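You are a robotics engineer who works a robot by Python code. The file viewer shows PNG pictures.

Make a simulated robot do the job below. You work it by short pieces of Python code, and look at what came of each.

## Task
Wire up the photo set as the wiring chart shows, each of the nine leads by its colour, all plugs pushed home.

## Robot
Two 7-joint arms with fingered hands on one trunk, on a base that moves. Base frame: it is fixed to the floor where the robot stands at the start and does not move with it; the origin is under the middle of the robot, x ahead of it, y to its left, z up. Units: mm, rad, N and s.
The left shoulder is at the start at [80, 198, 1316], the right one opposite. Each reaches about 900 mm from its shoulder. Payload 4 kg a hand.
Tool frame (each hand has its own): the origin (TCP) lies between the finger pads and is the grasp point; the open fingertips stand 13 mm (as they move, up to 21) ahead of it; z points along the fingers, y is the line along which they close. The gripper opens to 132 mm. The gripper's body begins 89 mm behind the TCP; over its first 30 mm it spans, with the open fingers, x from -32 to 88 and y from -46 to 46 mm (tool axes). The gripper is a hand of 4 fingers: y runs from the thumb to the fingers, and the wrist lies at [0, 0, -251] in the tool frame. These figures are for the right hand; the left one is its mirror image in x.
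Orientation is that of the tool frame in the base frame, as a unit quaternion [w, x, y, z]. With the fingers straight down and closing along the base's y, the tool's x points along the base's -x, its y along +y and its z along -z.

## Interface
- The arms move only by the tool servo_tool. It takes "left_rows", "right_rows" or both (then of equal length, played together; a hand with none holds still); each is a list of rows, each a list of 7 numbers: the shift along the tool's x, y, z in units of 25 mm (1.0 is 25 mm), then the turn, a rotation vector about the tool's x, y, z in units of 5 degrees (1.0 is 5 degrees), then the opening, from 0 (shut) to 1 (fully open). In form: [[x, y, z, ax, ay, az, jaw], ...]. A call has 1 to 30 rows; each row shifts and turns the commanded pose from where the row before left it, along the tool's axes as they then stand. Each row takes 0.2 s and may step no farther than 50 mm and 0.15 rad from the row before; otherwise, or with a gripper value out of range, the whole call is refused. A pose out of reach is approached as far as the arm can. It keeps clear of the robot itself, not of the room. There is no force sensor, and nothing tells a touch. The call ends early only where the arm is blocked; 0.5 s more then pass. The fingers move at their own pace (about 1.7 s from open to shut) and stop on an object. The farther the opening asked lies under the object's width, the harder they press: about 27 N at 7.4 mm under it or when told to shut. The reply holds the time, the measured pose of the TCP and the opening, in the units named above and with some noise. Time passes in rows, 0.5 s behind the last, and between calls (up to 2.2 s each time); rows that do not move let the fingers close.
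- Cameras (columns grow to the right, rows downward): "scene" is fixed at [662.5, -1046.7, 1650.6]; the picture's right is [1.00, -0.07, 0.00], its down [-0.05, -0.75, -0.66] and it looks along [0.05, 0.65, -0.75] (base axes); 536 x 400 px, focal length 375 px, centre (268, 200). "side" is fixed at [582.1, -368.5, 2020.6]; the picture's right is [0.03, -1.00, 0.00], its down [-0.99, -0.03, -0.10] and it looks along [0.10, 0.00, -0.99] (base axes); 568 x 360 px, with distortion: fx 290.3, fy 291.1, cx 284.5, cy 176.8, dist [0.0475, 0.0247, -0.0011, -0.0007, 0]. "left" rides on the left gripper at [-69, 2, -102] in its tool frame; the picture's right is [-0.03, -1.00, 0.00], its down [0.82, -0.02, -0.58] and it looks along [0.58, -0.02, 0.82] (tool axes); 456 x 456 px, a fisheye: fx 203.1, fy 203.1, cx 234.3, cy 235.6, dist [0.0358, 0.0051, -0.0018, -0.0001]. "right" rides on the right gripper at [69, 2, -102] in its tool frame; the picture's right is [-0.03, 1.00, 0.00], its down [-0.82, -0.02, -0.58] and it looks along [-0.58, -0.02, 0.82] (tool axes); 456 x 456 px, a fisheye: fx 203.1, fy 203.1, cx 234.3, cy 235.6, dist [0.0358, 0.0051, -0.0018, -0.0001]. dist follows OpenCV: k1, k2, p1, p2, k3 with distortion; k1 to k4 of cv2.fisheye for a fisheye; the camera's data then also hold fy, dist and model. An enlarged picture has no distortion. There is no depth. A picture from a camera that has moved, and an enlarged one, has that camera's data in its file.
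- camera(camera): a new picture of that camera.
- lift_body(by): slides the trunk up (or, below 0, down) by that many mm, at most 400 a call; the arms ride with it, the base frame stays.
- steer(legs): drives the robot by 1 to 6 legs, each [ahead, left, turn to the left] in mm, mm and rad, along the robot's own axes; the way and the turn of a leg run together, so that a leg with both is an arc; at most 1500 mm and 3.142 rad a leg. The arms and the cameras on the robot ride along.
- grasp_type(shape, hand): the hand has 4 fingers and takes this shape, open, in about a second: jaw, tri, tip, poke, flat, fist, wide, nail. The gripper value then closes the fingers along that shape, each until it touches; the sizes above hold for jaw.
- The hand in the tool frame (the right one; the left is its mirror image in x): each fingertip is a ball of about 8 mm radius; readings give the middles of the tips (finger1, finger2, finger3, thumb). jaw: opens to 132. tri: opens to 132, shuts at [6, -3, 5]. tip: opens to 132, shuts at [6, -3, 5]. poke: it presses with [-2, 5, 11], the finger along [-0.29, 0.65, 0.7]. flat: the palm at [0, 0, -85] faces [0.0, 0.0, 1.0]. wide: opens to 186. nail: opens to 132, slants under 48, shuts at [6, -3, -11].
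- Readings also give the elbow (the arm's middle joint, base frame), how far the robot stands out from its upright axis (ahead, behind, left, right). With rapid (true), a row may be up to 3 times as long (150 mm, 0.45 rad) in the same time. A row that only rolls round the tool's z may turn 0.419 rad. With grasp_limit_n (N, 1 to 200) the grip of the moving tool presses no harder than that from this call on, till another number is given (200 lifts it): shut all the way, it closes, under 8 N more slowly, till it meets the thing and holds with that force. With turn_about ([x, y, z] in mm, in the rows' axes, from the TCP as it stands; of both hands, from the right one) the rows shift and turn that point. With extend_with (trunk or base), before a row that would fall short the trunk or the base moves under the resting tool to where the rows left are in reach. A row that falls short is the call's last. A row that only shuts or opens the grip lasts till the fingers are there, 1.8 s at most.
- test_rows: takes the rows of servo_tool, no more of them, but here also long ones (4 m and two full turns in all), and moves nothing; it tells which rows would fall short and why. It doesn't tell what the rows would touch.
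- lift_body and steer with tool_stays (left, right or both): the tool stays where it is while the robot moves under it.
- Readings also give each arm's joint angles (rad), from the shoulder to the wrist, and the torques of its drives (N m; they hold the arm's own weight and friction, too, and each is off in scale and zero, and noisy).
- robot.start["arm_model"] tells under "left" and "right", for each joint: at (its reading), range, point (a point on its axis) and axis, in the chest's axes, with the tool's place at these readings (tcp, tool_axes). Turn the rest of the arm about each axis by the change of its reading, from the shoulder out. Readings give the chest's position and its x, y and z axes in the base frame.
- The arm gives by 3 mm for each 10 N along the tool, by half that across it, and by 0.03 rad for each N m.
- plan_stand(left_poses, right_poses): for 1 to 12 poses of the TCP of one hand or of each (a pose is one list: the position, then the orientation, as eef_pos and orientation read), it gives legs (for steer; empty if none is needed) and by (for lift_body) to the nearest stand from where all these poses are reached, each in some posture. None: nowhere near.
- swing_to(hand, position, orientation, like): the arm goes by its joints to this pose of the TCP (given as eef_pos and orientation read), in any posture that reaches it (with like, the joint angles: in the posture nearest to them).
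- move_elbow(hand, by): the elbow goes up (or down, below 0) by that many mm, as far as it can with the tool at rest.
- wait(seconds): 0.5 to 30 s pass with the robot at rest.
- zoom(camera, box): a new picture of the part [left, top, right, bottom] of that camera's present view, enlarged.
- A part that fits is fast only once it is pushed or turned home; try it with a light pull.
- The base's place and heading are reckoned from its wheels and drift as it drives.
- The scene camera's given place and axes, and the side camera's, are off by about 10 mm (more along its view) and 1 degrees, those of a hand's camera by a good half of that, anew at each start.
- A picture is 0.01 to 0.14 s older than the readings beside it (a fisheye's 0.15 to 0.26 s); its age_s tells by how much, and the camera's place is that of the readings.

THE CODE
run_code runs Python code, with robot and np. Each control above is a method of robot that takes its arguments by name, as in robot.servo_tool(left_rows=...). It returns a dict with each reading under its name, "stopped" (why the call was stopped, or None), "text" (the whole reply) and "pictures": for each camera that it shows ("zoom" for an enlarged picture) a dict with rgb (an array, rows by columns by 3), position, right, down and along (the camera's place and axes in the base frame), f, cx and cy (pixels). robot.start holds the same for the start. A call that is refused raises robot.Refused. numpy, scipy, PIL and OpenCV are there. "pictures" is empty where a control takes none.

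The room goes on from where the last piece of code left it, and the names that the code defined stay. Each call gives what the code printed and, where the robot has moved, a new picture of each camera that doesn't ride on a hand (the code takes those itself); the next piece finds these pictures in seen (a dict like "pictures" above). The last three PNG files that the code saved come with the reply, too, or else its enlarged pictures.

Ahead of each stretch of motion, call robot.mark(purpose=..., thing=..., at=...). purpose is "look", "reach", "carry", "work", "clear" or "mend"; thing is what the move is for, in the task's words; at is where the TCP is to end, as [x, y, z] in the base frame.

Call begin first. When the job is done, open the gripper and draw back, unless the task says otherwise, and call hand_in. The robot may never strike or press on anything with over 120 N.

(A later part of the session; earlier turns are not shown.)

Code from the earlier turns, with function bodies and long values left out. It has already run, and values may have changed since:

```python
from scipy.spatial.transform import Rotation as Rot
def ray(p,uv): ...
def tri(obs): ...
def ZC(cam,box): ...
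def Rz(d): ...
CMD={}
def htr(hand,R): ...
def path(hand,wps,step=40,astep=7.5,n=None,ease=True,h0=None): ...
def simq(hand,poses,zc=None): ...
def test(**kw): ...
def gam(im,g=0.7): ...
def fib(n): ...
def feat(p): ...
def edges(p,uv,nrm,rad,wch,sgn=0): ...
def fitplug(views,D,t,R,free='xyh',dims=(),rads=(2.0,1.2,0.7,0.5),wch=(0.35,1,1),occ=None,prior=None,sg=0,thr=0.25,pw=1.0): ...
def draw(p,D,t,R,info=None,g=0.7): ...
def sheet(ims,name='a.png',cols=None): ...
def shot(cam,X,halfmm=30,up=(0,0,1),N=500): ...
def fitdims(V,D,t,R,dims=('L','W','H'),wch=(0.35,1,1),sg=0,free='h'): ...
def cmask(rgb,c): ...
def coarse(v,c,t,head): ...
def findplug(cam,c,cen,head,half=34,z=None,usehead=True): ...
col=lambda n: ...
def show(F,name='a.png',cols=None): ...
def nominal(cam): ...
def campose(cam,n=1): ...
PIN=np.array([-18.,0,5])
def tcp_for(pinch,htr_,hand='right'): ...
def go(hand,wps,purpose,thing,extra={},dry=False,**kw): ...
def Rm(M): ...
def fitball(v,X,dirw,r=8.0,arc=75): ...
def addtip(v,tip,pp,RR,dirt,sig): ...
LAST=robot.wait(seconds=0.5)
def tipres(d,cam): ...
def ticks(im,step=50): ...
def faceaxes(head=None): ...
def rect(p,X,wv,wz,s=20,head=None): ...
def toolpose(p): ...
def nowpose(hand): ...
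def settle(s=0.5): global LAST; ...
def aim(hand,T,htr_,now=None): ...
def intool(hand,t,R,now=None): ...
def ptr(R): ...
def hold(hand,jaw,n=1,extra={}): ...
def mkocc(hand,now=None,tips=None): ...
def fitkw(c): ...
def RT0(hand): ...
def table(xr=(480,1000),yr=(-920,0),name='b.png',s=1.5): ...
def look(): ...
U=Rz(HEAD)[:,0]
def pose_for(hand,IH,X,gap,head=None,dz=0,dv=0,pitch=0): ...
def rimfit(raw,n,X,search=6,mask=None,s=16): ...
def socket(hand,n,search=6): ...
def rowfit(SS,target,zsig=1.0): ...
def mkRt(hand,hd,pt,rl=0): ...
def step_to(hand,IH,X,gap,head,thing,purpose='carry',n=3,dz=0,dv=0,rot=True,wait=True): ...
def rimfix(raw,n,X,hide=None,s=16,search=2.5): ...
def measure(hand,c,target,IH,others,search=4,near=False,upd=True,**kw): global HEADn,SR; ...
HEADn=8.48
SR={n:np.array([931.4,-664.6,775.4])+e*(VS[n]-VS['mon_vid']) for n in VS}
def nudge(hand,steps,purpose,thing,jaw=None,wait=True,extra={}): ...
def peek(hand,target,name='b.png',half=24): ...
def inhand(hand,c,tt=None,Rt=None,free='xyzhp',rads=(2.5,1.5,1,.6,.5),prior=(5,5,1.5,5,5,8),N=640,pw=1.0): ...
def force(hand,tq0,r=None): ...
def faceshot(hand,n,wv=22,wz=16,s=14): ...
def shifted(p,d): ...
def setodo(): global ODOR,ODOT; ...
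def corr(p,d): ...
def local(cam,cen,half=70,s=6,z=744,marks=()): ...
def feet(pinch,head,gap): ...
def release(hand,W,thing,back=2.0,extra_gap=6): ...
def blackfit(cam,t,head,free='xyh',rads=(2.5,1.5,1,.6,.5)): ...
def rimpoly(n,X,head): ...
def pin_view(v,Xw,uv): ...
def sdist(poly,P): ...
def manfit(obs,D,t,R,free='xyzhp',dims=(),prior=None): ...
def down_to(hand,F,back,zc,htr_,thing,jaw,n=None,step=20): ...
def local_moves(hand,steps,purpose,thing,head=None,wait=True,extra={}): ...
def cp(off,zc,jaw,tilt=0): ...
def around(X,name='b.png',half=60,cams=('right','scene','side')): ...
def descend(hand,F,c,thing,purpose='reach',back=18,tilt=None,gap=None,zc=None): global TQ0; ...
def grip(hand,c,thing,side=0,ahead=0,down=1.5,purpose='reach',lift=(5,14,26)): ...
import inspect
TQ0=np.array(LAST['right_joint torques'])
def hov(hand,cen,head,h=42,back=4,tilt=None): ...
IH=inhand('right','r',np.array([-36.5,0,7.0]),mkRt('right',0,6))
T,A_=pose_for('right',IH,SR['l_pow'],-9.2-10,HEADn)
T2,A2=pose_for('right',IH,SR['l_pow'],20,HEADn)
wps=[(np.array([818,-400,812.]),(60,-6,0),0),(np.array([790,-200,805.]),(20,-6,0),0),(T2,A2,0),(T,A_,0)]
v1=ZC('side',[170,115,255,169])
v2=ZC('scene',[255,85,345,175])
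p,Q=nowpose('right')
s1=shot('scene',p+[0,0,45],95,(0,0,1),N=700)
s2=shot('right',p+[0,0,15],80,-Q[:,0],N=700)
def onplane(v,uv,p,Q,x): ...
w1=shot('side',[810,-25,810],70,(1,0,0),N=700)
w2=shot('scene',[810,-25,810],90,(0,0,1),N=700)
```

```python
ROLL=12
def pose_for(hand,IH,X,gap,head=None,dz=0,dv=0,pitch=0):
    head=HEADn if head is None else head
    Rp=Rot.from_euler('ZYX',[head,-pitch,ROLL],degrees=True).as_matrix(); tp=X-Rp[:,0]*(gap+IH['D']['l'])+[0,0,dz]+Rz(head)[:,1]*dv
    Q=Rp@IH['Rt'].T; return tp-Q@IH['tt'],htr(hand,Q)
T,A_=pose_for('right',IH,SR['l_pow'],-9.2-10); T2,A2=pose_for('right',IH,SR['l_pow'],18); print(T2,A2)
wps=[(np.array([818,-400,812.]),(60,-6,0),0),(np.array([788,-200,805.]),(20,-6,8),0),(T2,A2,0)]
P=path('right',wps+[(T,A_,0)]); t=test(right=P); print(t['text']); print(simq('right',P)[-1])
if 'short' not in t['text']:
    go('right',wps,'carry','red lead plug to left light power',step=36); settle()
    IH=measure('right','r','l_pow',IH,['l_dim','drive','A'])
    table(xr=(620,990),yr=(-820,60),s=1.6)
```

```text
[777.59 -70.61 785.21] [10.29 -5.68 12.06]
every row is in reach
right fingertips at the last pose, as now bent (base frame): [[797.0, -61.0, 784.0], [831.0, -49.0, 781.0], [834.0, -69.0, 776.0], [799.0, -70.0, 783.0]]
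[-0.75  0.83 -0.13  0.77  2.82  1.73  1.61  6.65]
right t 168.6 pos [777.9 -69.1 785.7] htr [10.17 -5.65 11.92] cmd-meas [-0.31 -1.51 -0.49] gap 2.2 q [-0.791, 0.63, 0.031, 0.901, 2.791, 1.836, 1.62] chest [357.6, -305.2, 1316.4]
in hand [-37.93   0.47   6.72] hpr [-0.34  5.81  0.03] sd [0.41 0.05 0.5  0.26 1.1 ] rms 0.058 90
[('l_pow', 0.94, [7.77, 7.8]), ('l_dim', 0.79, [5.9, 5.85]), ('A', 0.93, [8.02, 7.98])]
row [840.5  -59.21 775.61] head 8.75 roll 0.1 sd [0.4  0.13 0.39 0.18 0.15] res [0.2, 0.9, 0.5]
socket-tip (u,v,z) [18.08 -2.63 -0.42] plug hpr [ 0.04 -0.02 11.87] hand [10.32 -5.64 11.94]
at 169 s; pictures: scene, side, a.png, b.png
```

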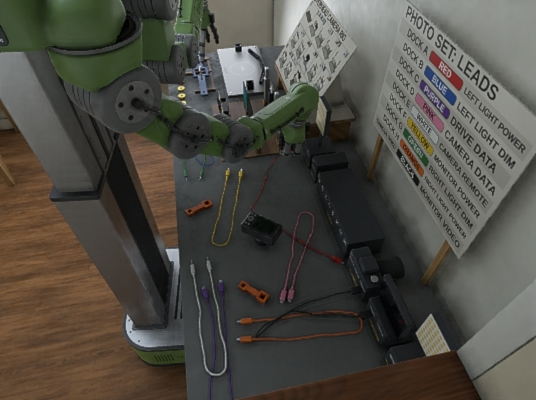

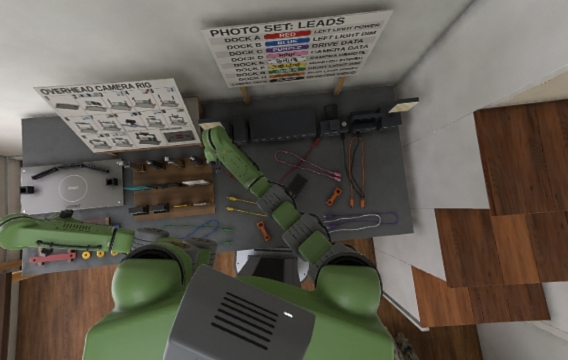

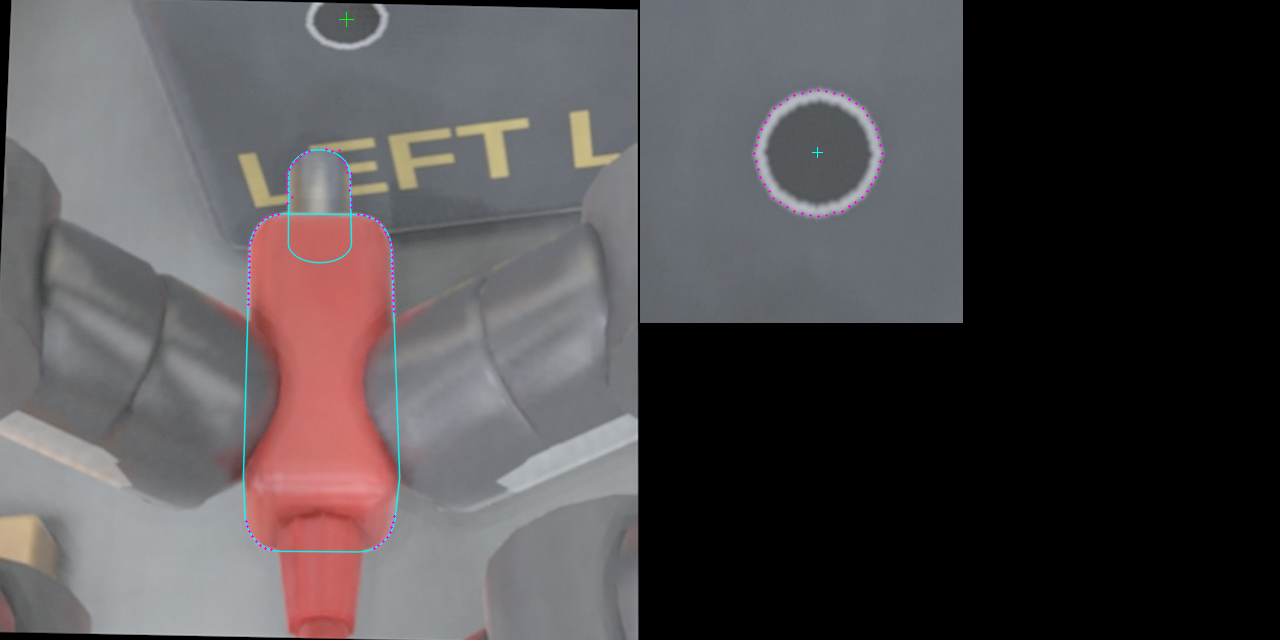

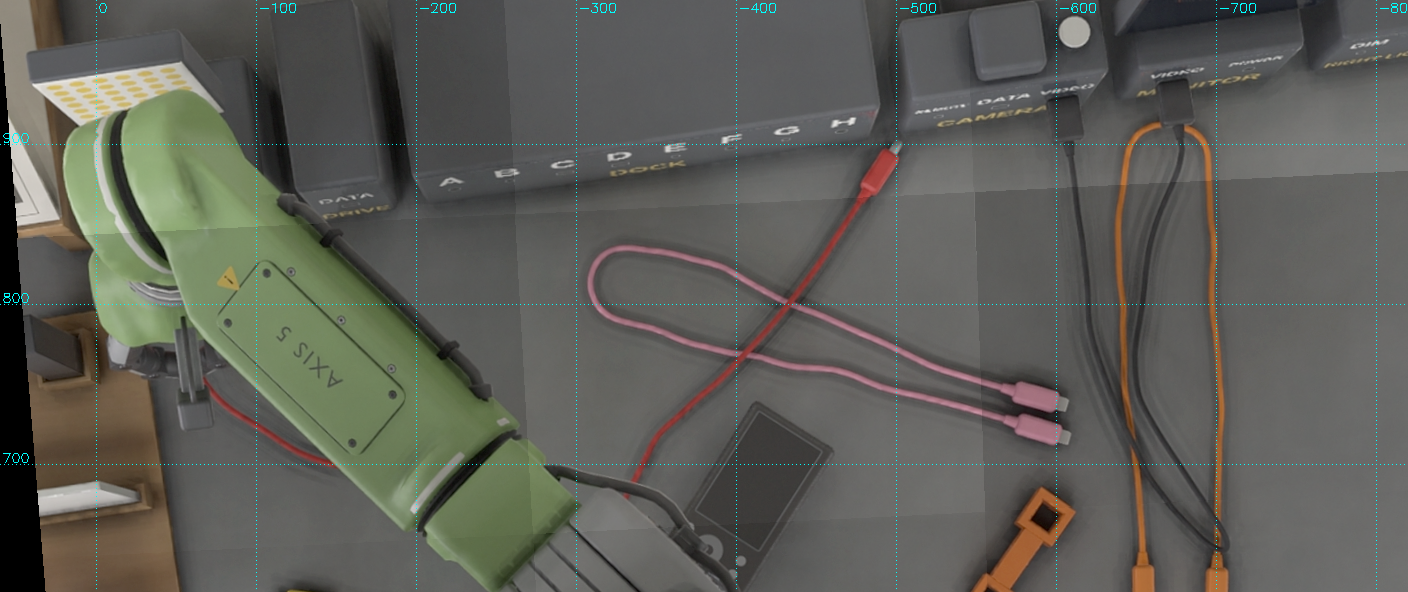

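```python
step_to('right',IH,SR['l_pow'],3.5,HEADn,'red lead plug to left light power')
IH=measure('right','r','l_pow',IH,['l_dim','drive','A'],near=True)
p,Q=nowpose('right')
sheet([gam(shot('scene',p+[30,0,120],170,(0,0,1),N=640)['rgb'],0.55),gam(shot('right',p+[20,30,50],70,(0,0,1),N=640)['rgb'],0.55)],'b.png')
```

```text
moved by [14.81 -0.37 -0.44] to htr [10.26 -5.66 12.19]
in hand [-37.89   0.49   6.7 ] hpr [-0.31  5.85  0.02] sd [0.41 0.05 0.49 0.24 1.05] rms 0.049 92
[('l_pow', 1, [7.72, 7.76]), ('A', 0.93, [8.17, 8.1])]
row [840.23 -58.19 774.65] head 8.69 roll 0.03 sd [0.46 0.18 0.52 0.2  0.18] res [0.0, 0.1]
socket-tip (u,v,z) [ 2.56 -0.03  0.29] plug hpr [ 0.13  0.04 11.87] hand [10.32 -5.63 11.94]
at 171 s; pictures: scene, side, a.png, b.png
```

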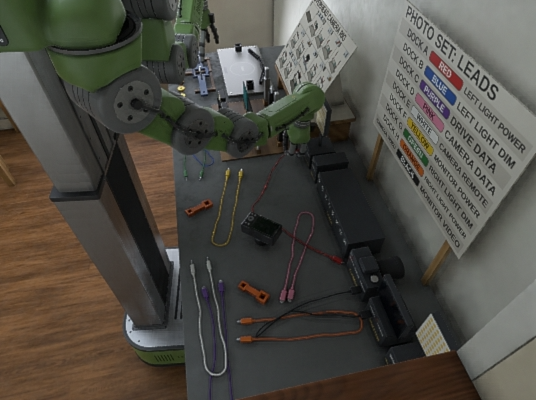

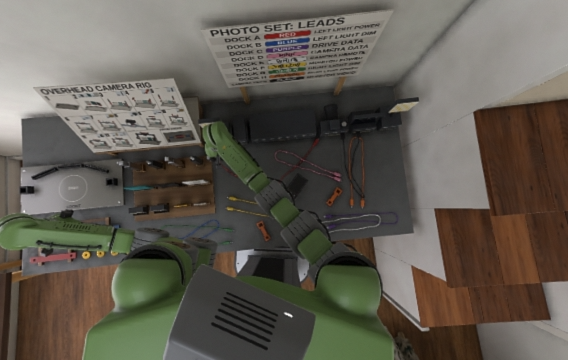

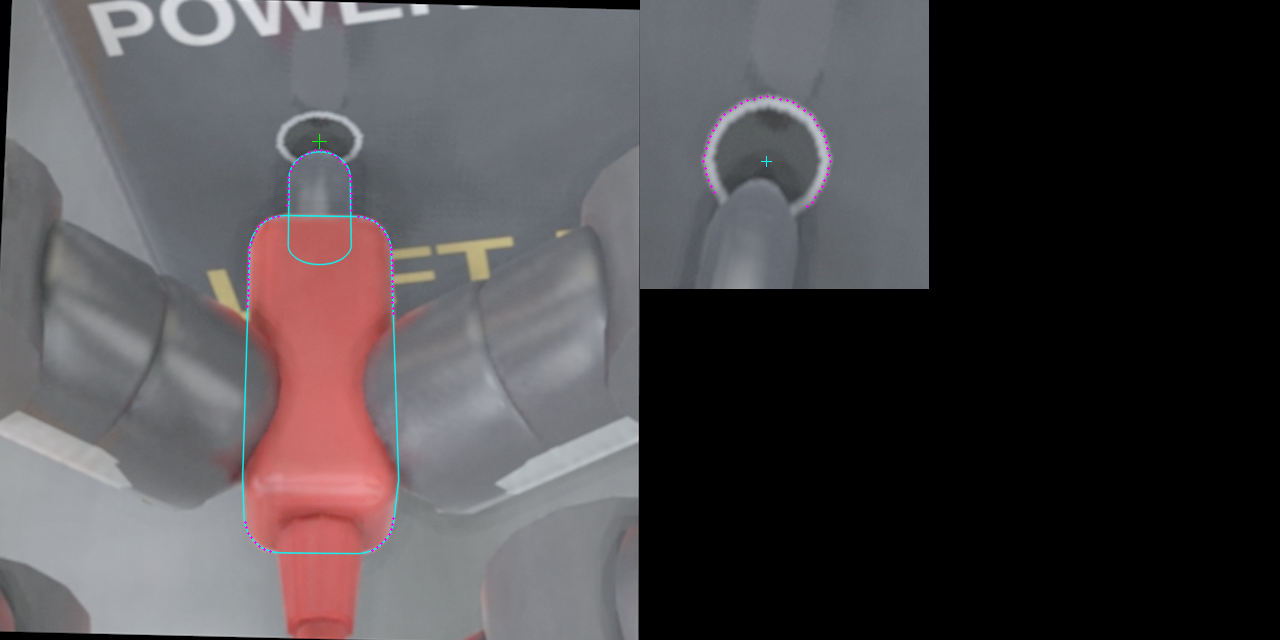

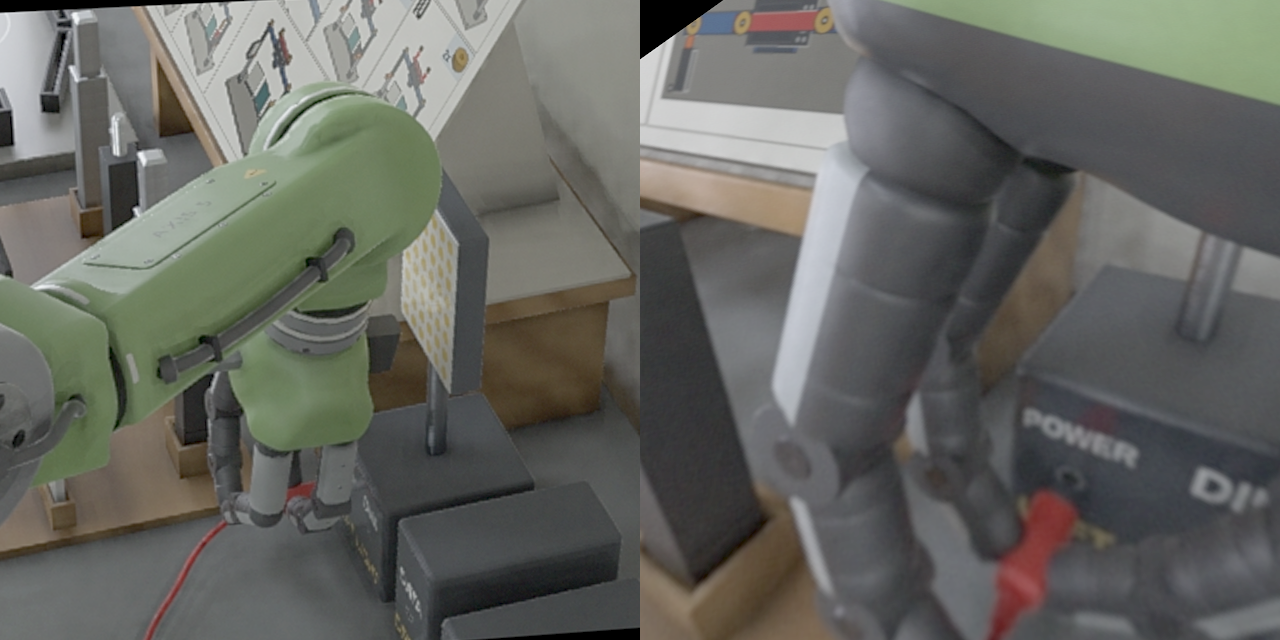

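```python
def chk(hand,n,extra=()):
    f=force(hand,TQ0); print('force',f)
    v=shot(hand,SR[n]-Rz(HEADn)[:,0]*14,27,U,N=560)
    sheet([gam(v['rgb'],0.5),faceshot(hand,n)]+list(extra),'a.png'); return f
TQ0=np.array(LAST['right_joint torques'])
nudge('right',[(2.5,0,0.2),(5,0,0.2),(7.5,0,0.2)],'work','red lead plug into left light power')
chk('right','l_pow')
```

```text
right t 171.9 pos [799.  -68.3 784.1] htr [10.3  -5.75 11.94] cmd-meas [ 0.81 -1.55  0.87] gap 2.1 q [-0.761, 0.738, -0.019, 0.773, 2.831, 1.754, 1.613] chest [355.2, -304.4, 1317.5]
torq [-0.05, 19.61, 12.01, 5.63, -0.1, -0.54, 0.02] tips [[18.2, 4.8, 4.8], [-17.8, 10.0, 4.1], [-18.3, -8.3, 3.9], [18.7, -3.4, 2.8]]
force [ 4.3   1.46 -1.05]
at 172 s; pictures: scene, side, a.png
```

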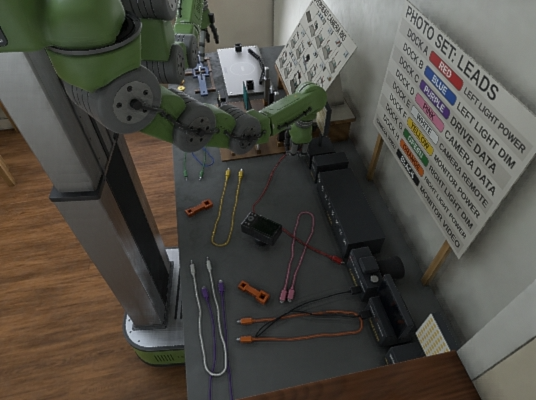

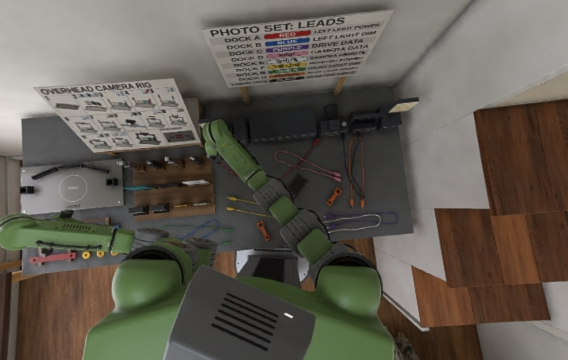

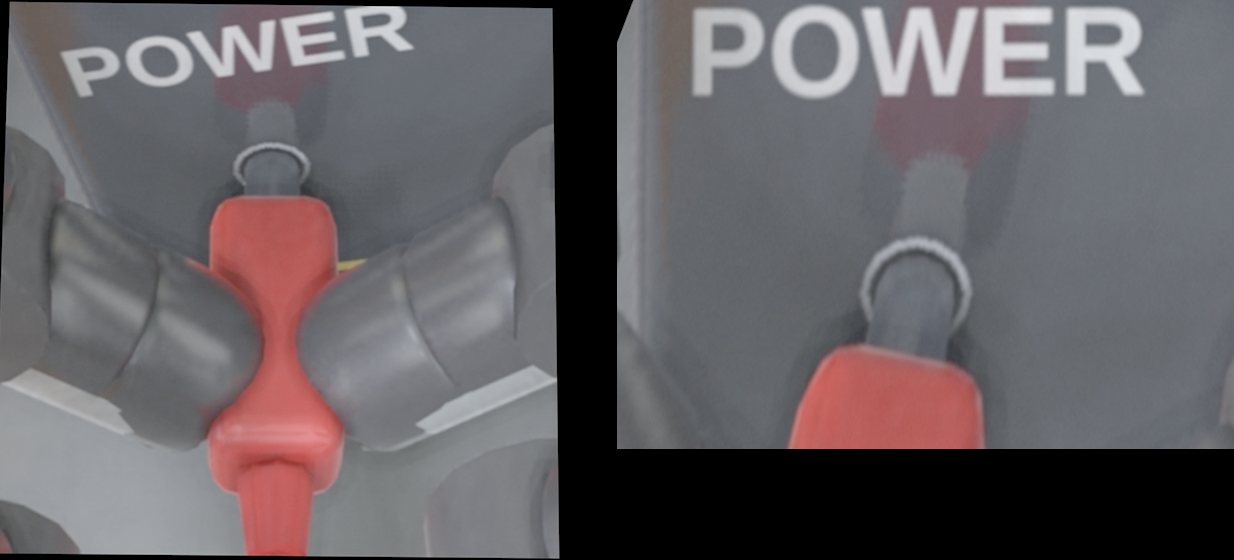

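```python
I2=inhand('right','r',IH['tt'],IH['Rt'],rads=(2,1.2,.7,.5,.4),prior=(5,5,3,5,5,8))
tip=I2['t']+I2['R'][:,0]*I2['D']['l']; print((SR['l_pow']-tip)@Rz(HEADn),ptr(I2['R']))
p,Q=nowpose('right')
sheet([draw(I2['v'],I2['D'],I2['t'],I2['R'],I2['inf'],0.5),gam(shot('scene',I2['t']+[-15,0,5],45,(0,0,1),N=640)['rgb'],0.55)],'a.png')
print(IH['D'])
```

```text
in hand [-36.51   1.07   5.92] hpr [-0.39  2.08  0.04] sd [0.54 0.06 0.58 0.29 1.14] rms 0.075 80
[-1.01 -0.62 -0.44] [ 9.48 -3.72 11.9 ]
{'L': 28, 'W': 12, 'H': 12, 'r': 3.0, 'l': 9.2, 'a': 5.5, 'b': 5.5, 'rp': 1.5, 'rnd': 1}
at 172 s; pictures: a.png
```

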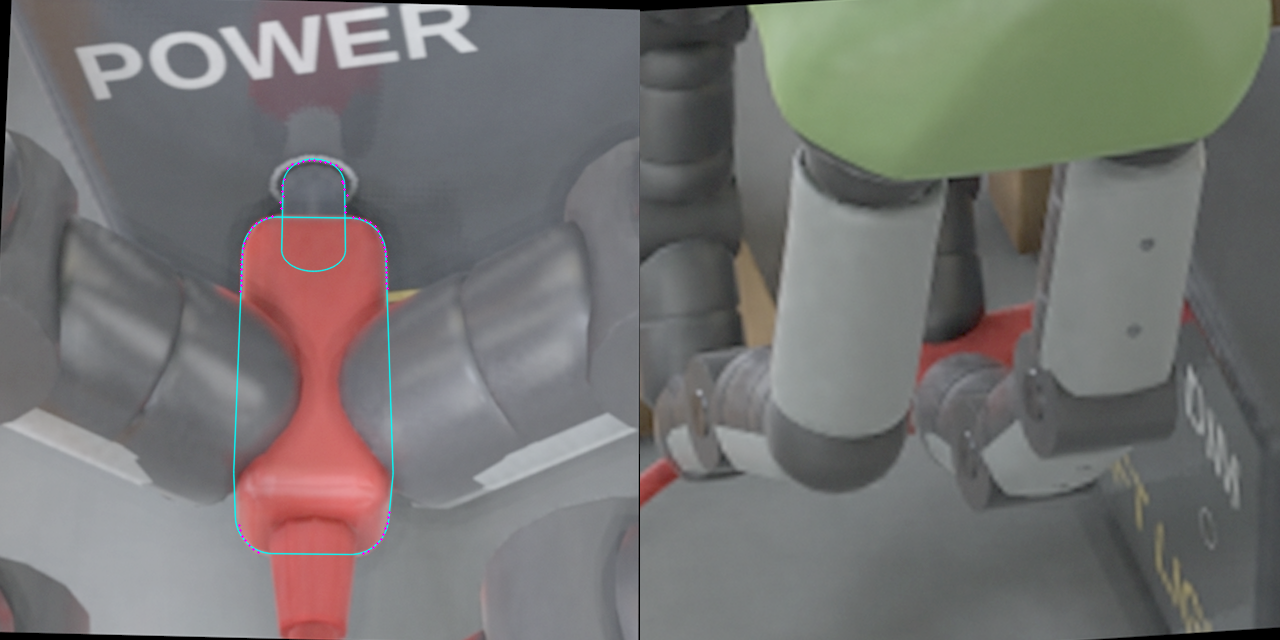

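```python
nudge('right',[(2.5,0,0),(5,0,0),(7,0,0)],'work','red lead plug into left light power')
chk('right','l_pow')
```

```text
right t 173.3 pos [802.7 -68.8 783.9] htr [10.44 -5.96 11.97] cmd-meas [4.03 0.01 1.07] gap 2.1 q [-0.754, 0.773, -0.037, 0.73, 2.847, 1.731, 1.611] chest [353.3, -304.2, 1317.0]
torq [3.65, 22.49, 13.78, 6.84, -1.32, -2.04, -0.03] tips [[18.2, 4.8, 4.8], [-17.8, 10.0, 4.1], [-18.3, -8.3, 3.9], [18.7, -3.4, 2.8]]
force [11.09 -0.43 -1.1 ]
at 173 s; pictures: scene, side, a.png
```

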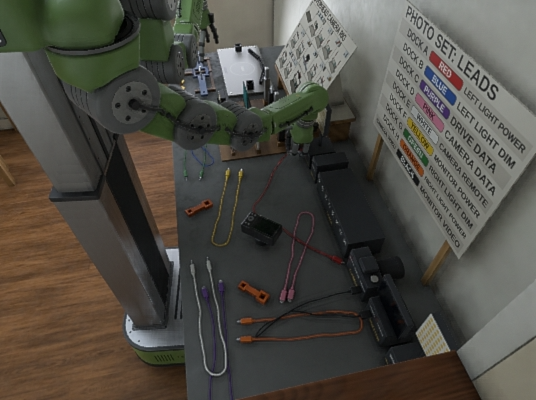

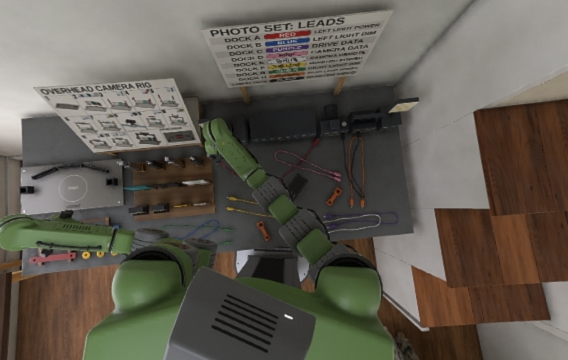

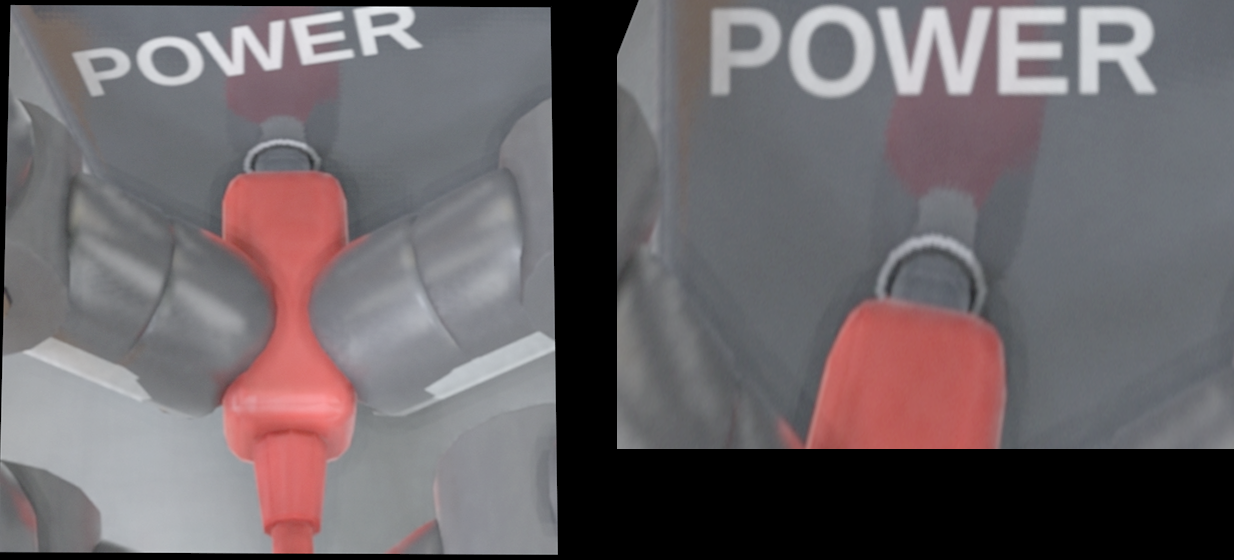

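```python
nudge('right',[(2.5,0,0),(5,0,0),(7.5,0,0),(9.5,0,0)],'work','red lead plug into left light power')
chk('right','l_pow')
```

```text
right t 175.0 pos [807.4 -66.9 785.2] htr [10.24 -6.34 11.88] cmd-meas [ 8.72 -0.46 -0.23] gap 2.2 q [-0.747, 0.827, -0.063, 0.667, 2.866, 1.693, 1.613] chest [351.7, -306.3, 1315.6]
torq [5.43, 24.98, 16.71, 8.25, -2.24, -3.96, -0.03] tips [[18.2, 4.8, 4.8], [-17.6, 10.0, 3.7], [-18.3, -8.3, 3.9], [18.7, -3.4, 2.8]]
force [19.32  1.47 -4.11]
at 175 s; pictures: scene, side, a.png
```

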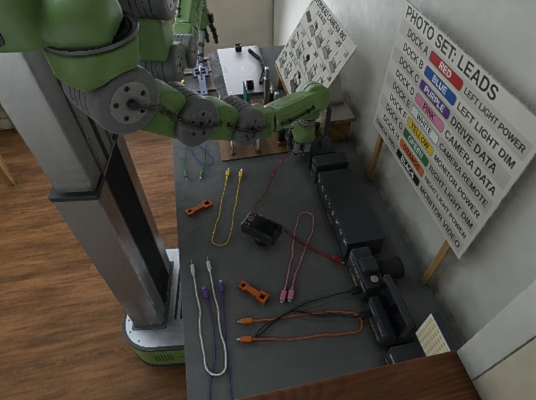

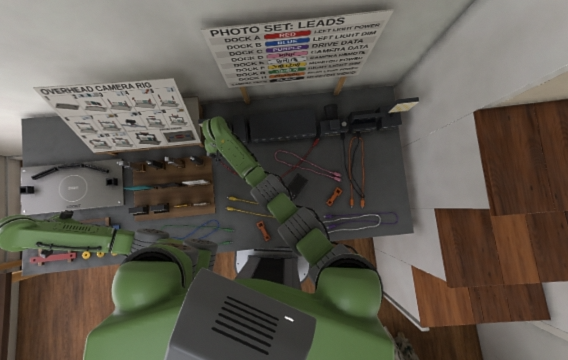

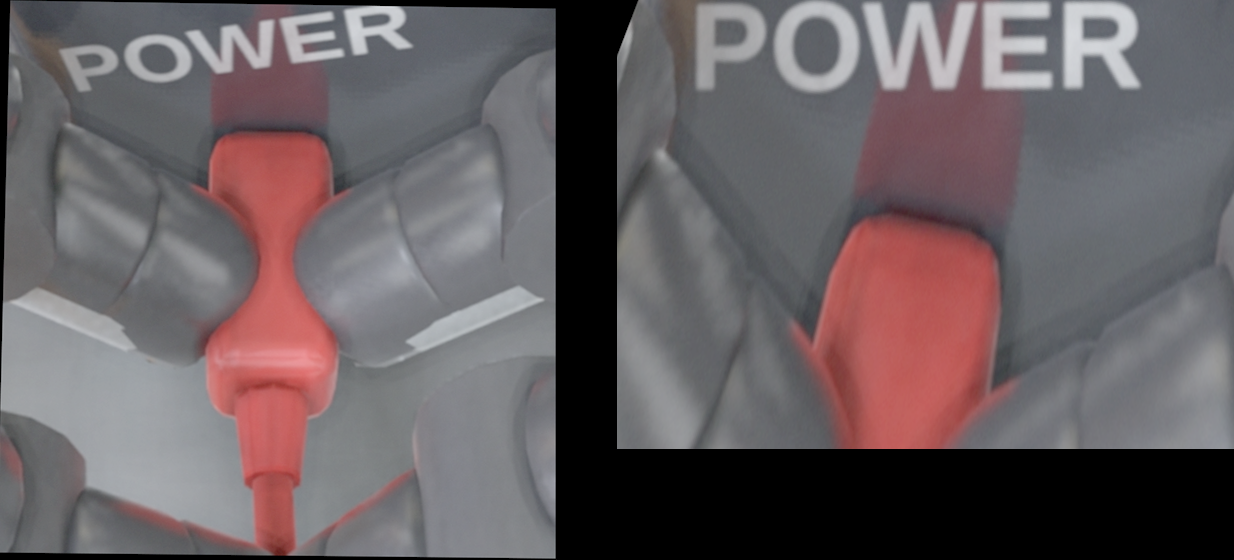

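```python
nudge('right',[(1.8,0,0)],'work','red lead plug into left light power')
chk('right','l_pow')
```

```text
right t 175.7 pos [807.5 -66.9 785.2] htr [10.24 -6.34 11.88] cmd-meas [10.4  -0.19 -0.23] gap 2.2 q [-0.749, 0.827, -0.063, 0.667, 2.866, 1.695, 1.613] chest [351.8, -306.3, 1315.6]
torq [6.27, 24.62, 16.44, 7.52, -2.35, -4.0, 0.06] tips [[18.2, 4.8, 4.8], [-17.6, 10.0, 3.7], [-18.3, -8.3, 3.9], [18.7, -3.4, 2.8]]
force [19.38  0.6  -4.92]
at 176 s; pictures: scene, side, a.png
```

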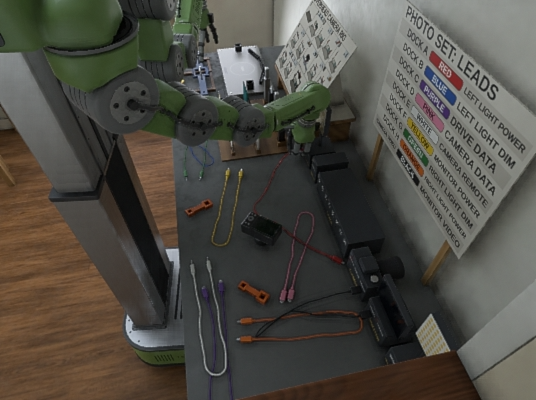

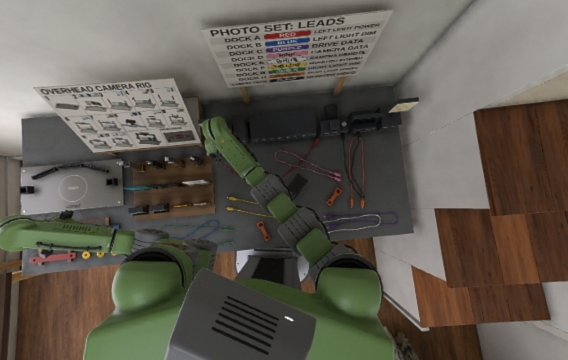

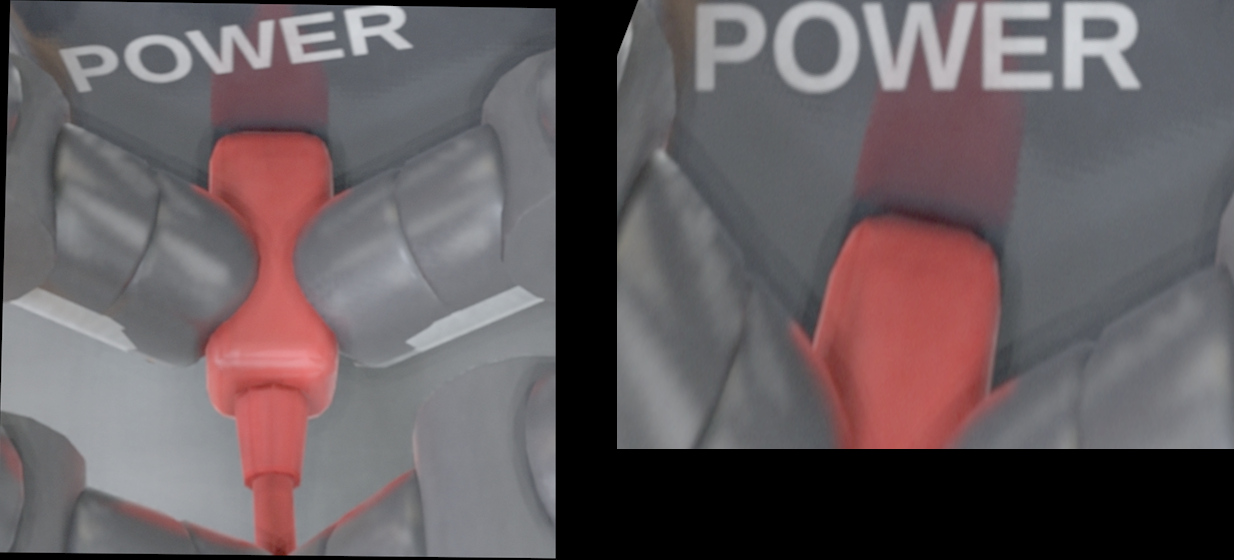

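```python
nudge('right',[(-4,0,0),(-8,0,0),(-11.5,0,0),(-14,0,0)],'work','red lead plug in left light power, light pull')
chk('right','l_pow')
```

```text
right t 177.3 pos [805.1 -68.8 784.9] htr [10.24 -5.18 11.89] cmd-meas [-1.04 -0.4   0.07] gap 2.2 q [-0.759, 0.744, -0.017, 0.766, 2.827, 1.745, 1.613] chest [357.9, -302.9, 1316.7]
torq [-2.52, 16.05, 9.92, 2.98, 1.16, 1.87, -0.1] tips [[18.2, 4.8, 4.8], [-17.6, 10.0, 3.7], [-18.3, -8.3, 3.9], [18.7, -3.4, 2.8]]
force [-6.43 -1.07  1.87]
at 177 s; pictures: scene, side, a.png
```

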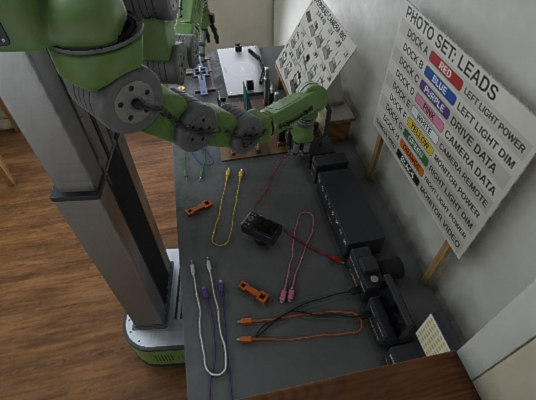

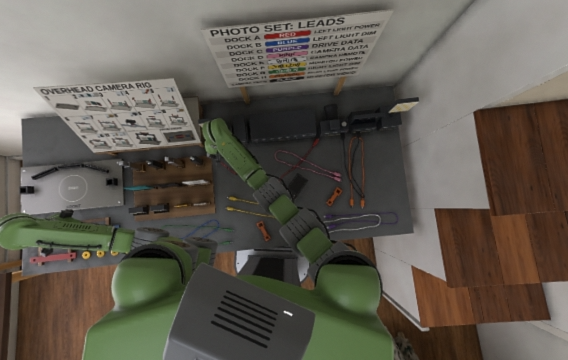

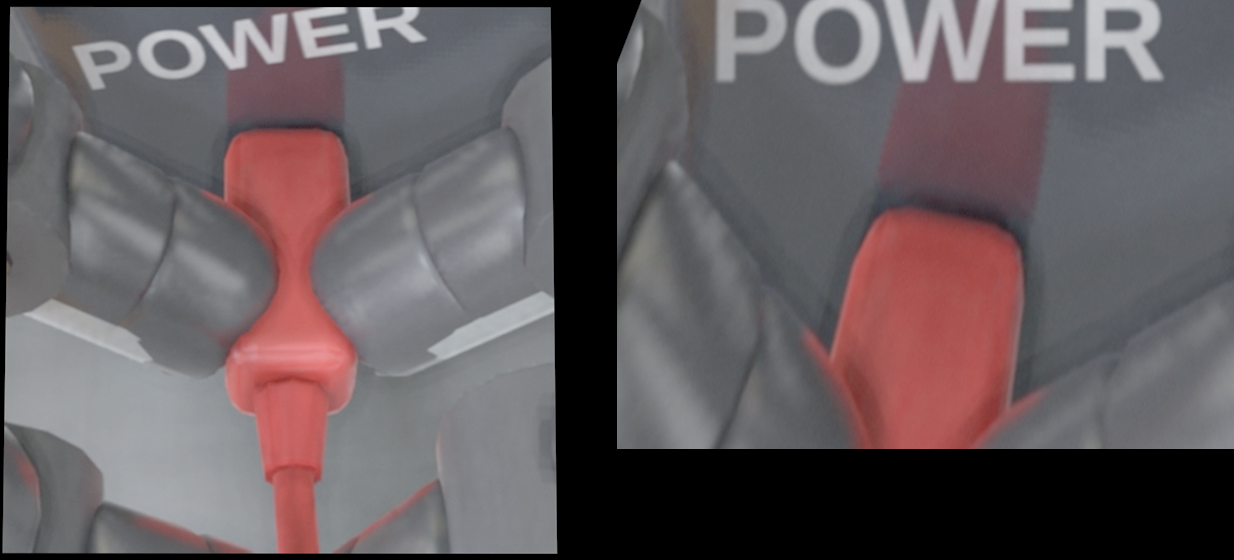

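```python
j=(12+6)/132
nudge('right',[(3.6,0,0),(3.6,0,0),(3.6,0,0,j),(3.6,0,0,j),(3.6,0,0,j)],'clear','red lead plug in left light power')
chk('right','l_pow')
table(xr=(620,990),yr=(-720,-200),s=2.6)
```

```text
right t 179.4 pos [806.1 -68.2 785.9] htr [10.37 -5.41 11.8 ] cmd-meas [ 1.52 -0.46 -0.93] gap 17.5 q [-0.756, 0.763, -0.026, 0.744, 2.836, 1.733, 1.611] chest [356.2, -304.7, 1316.4]
torq [-0.37, 17.87, 11.23, 3.78, 0.26, 0.4, 0.0] tips [[17.5, 17.2, 4.8], [-18.2, 16.5, 4.7], [-18.4, -17.0, 5.1], [19.3, -16.6, 5.2]]
force [ 0.05 -0.47 -0.59]
at 179 s; pictures: scene, side, a.png, b.png
```

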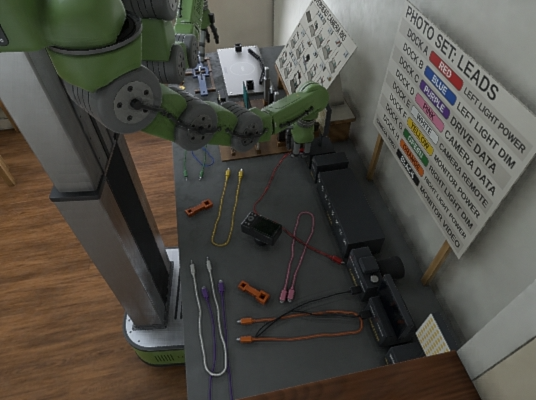

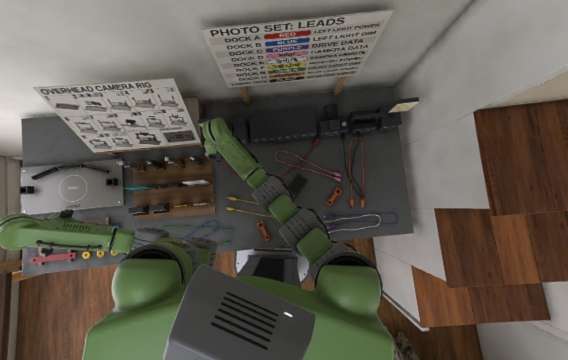

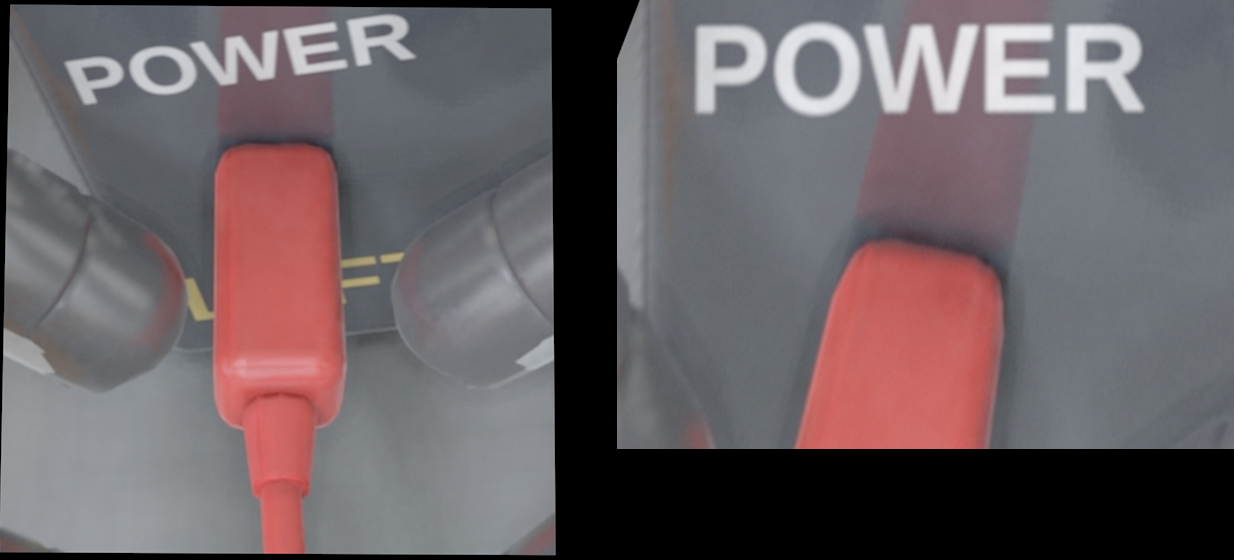

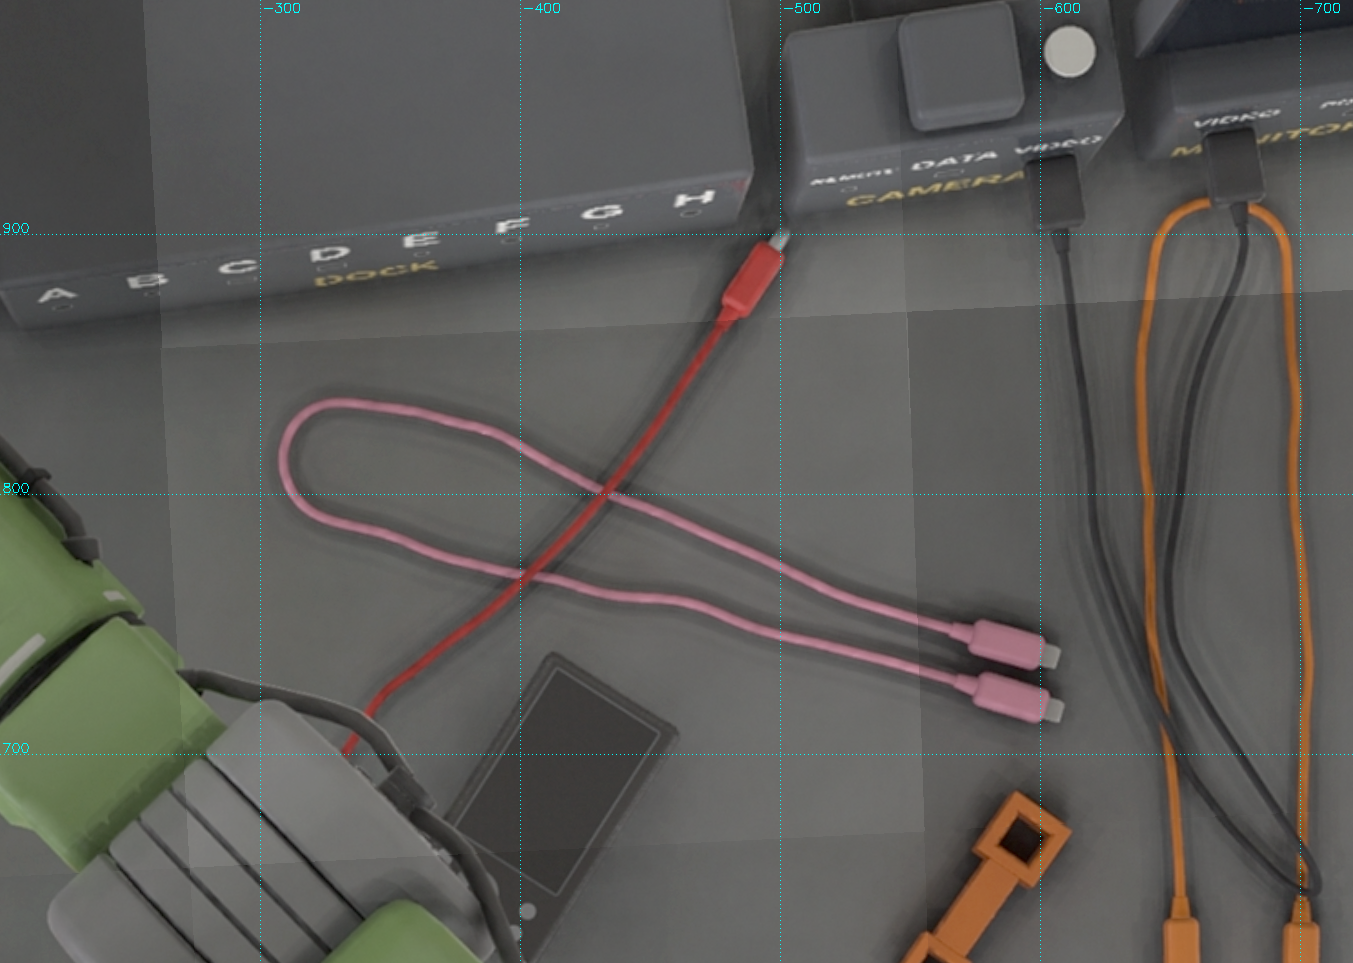

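```python
ROLL=0
p,R,j=CMD['right']; a=htr('right',R); M=Rz(HEADn)
T=tcp_for([872,-486,785],(0,-6,0))
go('right',[(p+M@[-1,-3,14],a,j),(p+M@[-8,-8,32],a,j),(np.array([785,-150,835.]),(8,-6,4),j),(np.array([825,-420,820.]),(2,-6,0),j),(T,(0,-6,0),j)],'reach','red lead, other plug')
settle()
F=findplug('right','r',(883,-489),-35); print(F['cen'],F['head'],F['inf']['rms'])
SS=[socket('right',n,4) for n in ['H','G','cam_rem']]; print([(s['n'],round(s['sc'],2)) for s in SS]); SRn,hn=rowfit(SS,'H')
print('pinch from face',(SRn['H']-(F['t']+F['R']@[-18,0,0]))@Rz(hn))
show([F])
```

```text
right t 182.7 pos [ 854.4 -485.4  795.8] htr [-0.13 -5.96 -0.24] cmd-meas [ 0.22 -0.6  -3.95] gap 17.6 q [-0.03, 0.119, 0.412, 1.23, 2.253, 2.372, 0.724] chest [356.3, -304.6, 1316.9]
[ 879.17 -487.83  746.  ] -33.906640557092544 0.06362489968687329
[('H', 0.93), ('G', 0.22), ('cam_rem', 0.29)]
row [ 902.5  -463.23  772.73] head 7.35 roll -0.25 sd [0.47 0.08 0.58 0.43 0.25] res [1.9, 20.3, 2.9]
pinch from face [29.29 18.78 26.73]
at 183 s; pictures: scene, side, a.png
```

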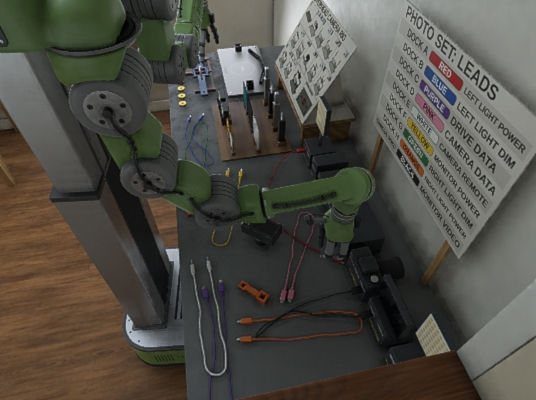

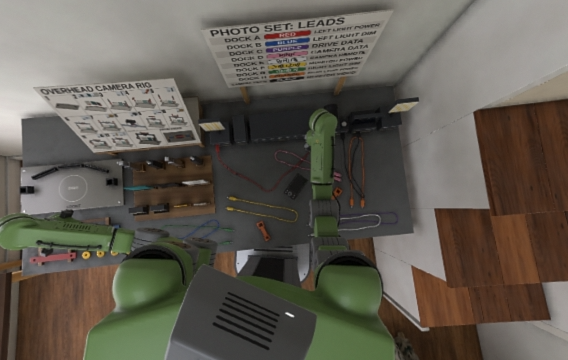

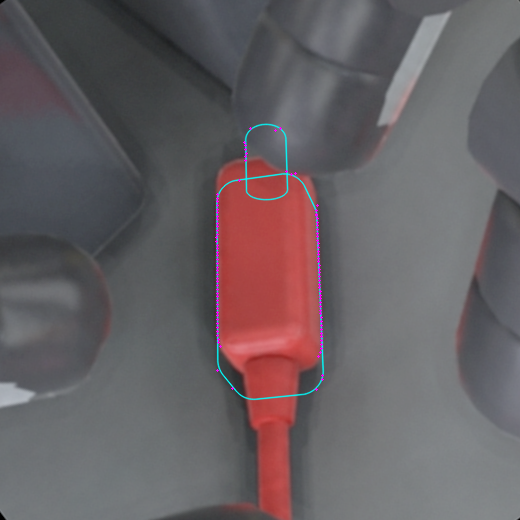

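```python
T,A_=aim('right',tcp_for([877,-486.5,757.5],(0,-6,0)),(0,-6,0)); TQ0=np.array(LAST['right_joint torques'])
go('right',[(T+[0,0,16],A_,2/132),(T+[0,0,7],A_,2/132),(T,A_,2/132)],'reach','red lead, other plug',step=9); settle()
print(force('right',TQ0),LAST['right_fingertips']); p,Q=nowpose('right'); print(p+Q@PIN)
around(np.array([877,-486,752.]),'a.png',45,cams=('right','scene'))
```

```text
right t 184.8 pos [ 861.2 -487.8  766.6] htr [ 0.   -5.27  0.  ] cmd-meas [-0.08 -1.62 -5.48] gap 0.0 q [-0.019, 0.178, 0.314, 1.185, 2.363, 2.211, 0.82] chest [355.4, -304.2, 1316.7]
[ 1.03  0.19 -7.54] [[17.4, 4.6, 4.4], [-17.7, 3.6, 4.5], [-17.9, -4.8, 4.7], [19.1, -3.5, 4.6]]
[ 878.62 -487.8   761.11]
at 185 s; pictures: scene, side, a.png
```

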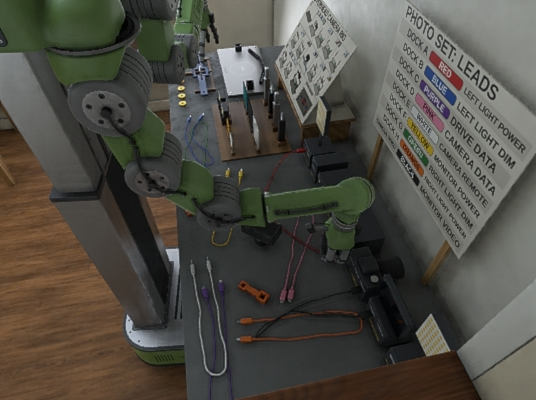

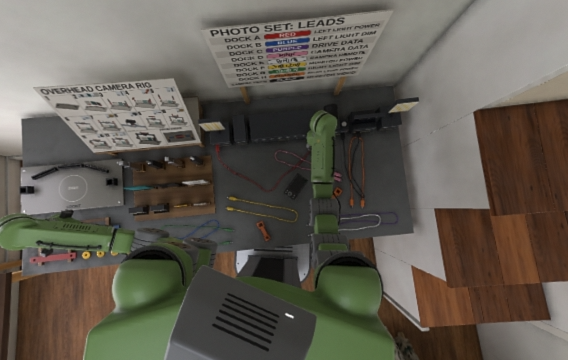

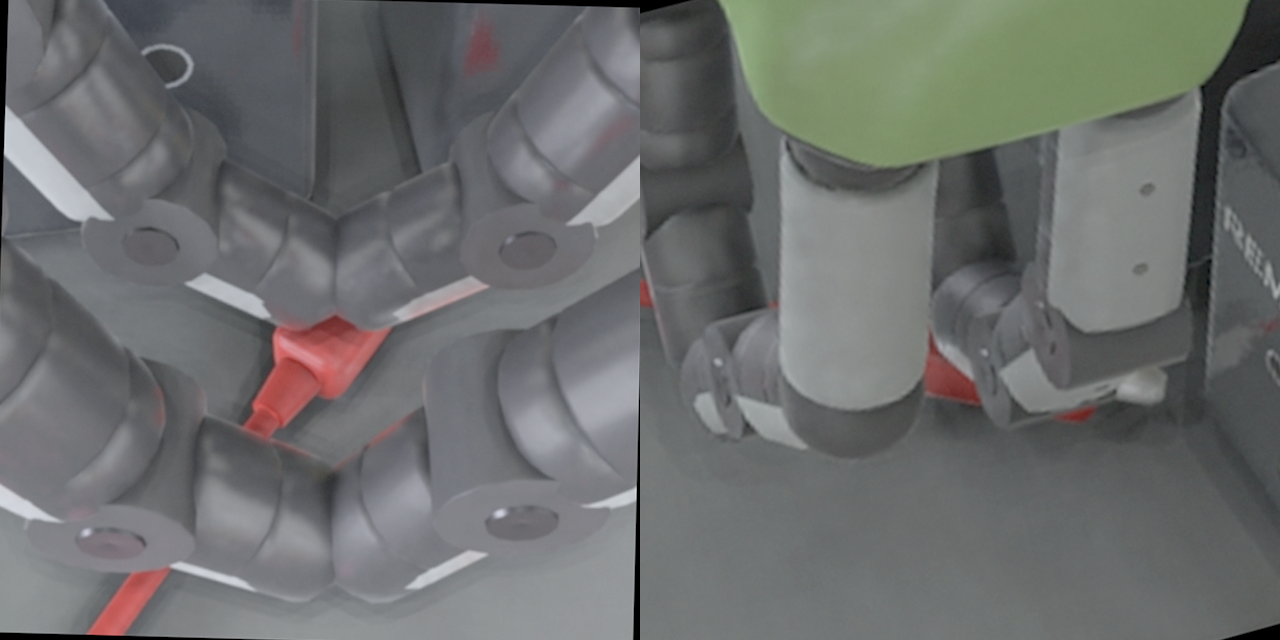

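```python
local_moves('right',[(-3,0.6,0.8),(-10,2,0.8),(-19,4,0.8),(-28,6,0.8),(-35,7.5,0.8),(-38,8,0.8)],'work','red lead, other plug: draw it clear of the dock',head=0)
print(force('right',TQ0)); p,Q=nowpose('right'); X=p+Q@PIN; print(X)
around(X-[0,0,8],'a.png',45,cams=('right','scene'))
```

```text
right t 187.2 pos [ 822.6 -480.3  764.6] htr [ 0.01 -5.73  0.11] cmd-meas [ 0.52 -1.12 -2.68] gap 0.0 q [-0.042, 0.028, 0.368, 1.314, 2.325, 2.276, 0.801] chest [355.2, -305.7, 1317.1]
[ 0.49 -0.23 -3.68]
[ 838.99 -479.77  758.1 ]
at 187 s; pictures: scene, side, a.png
```

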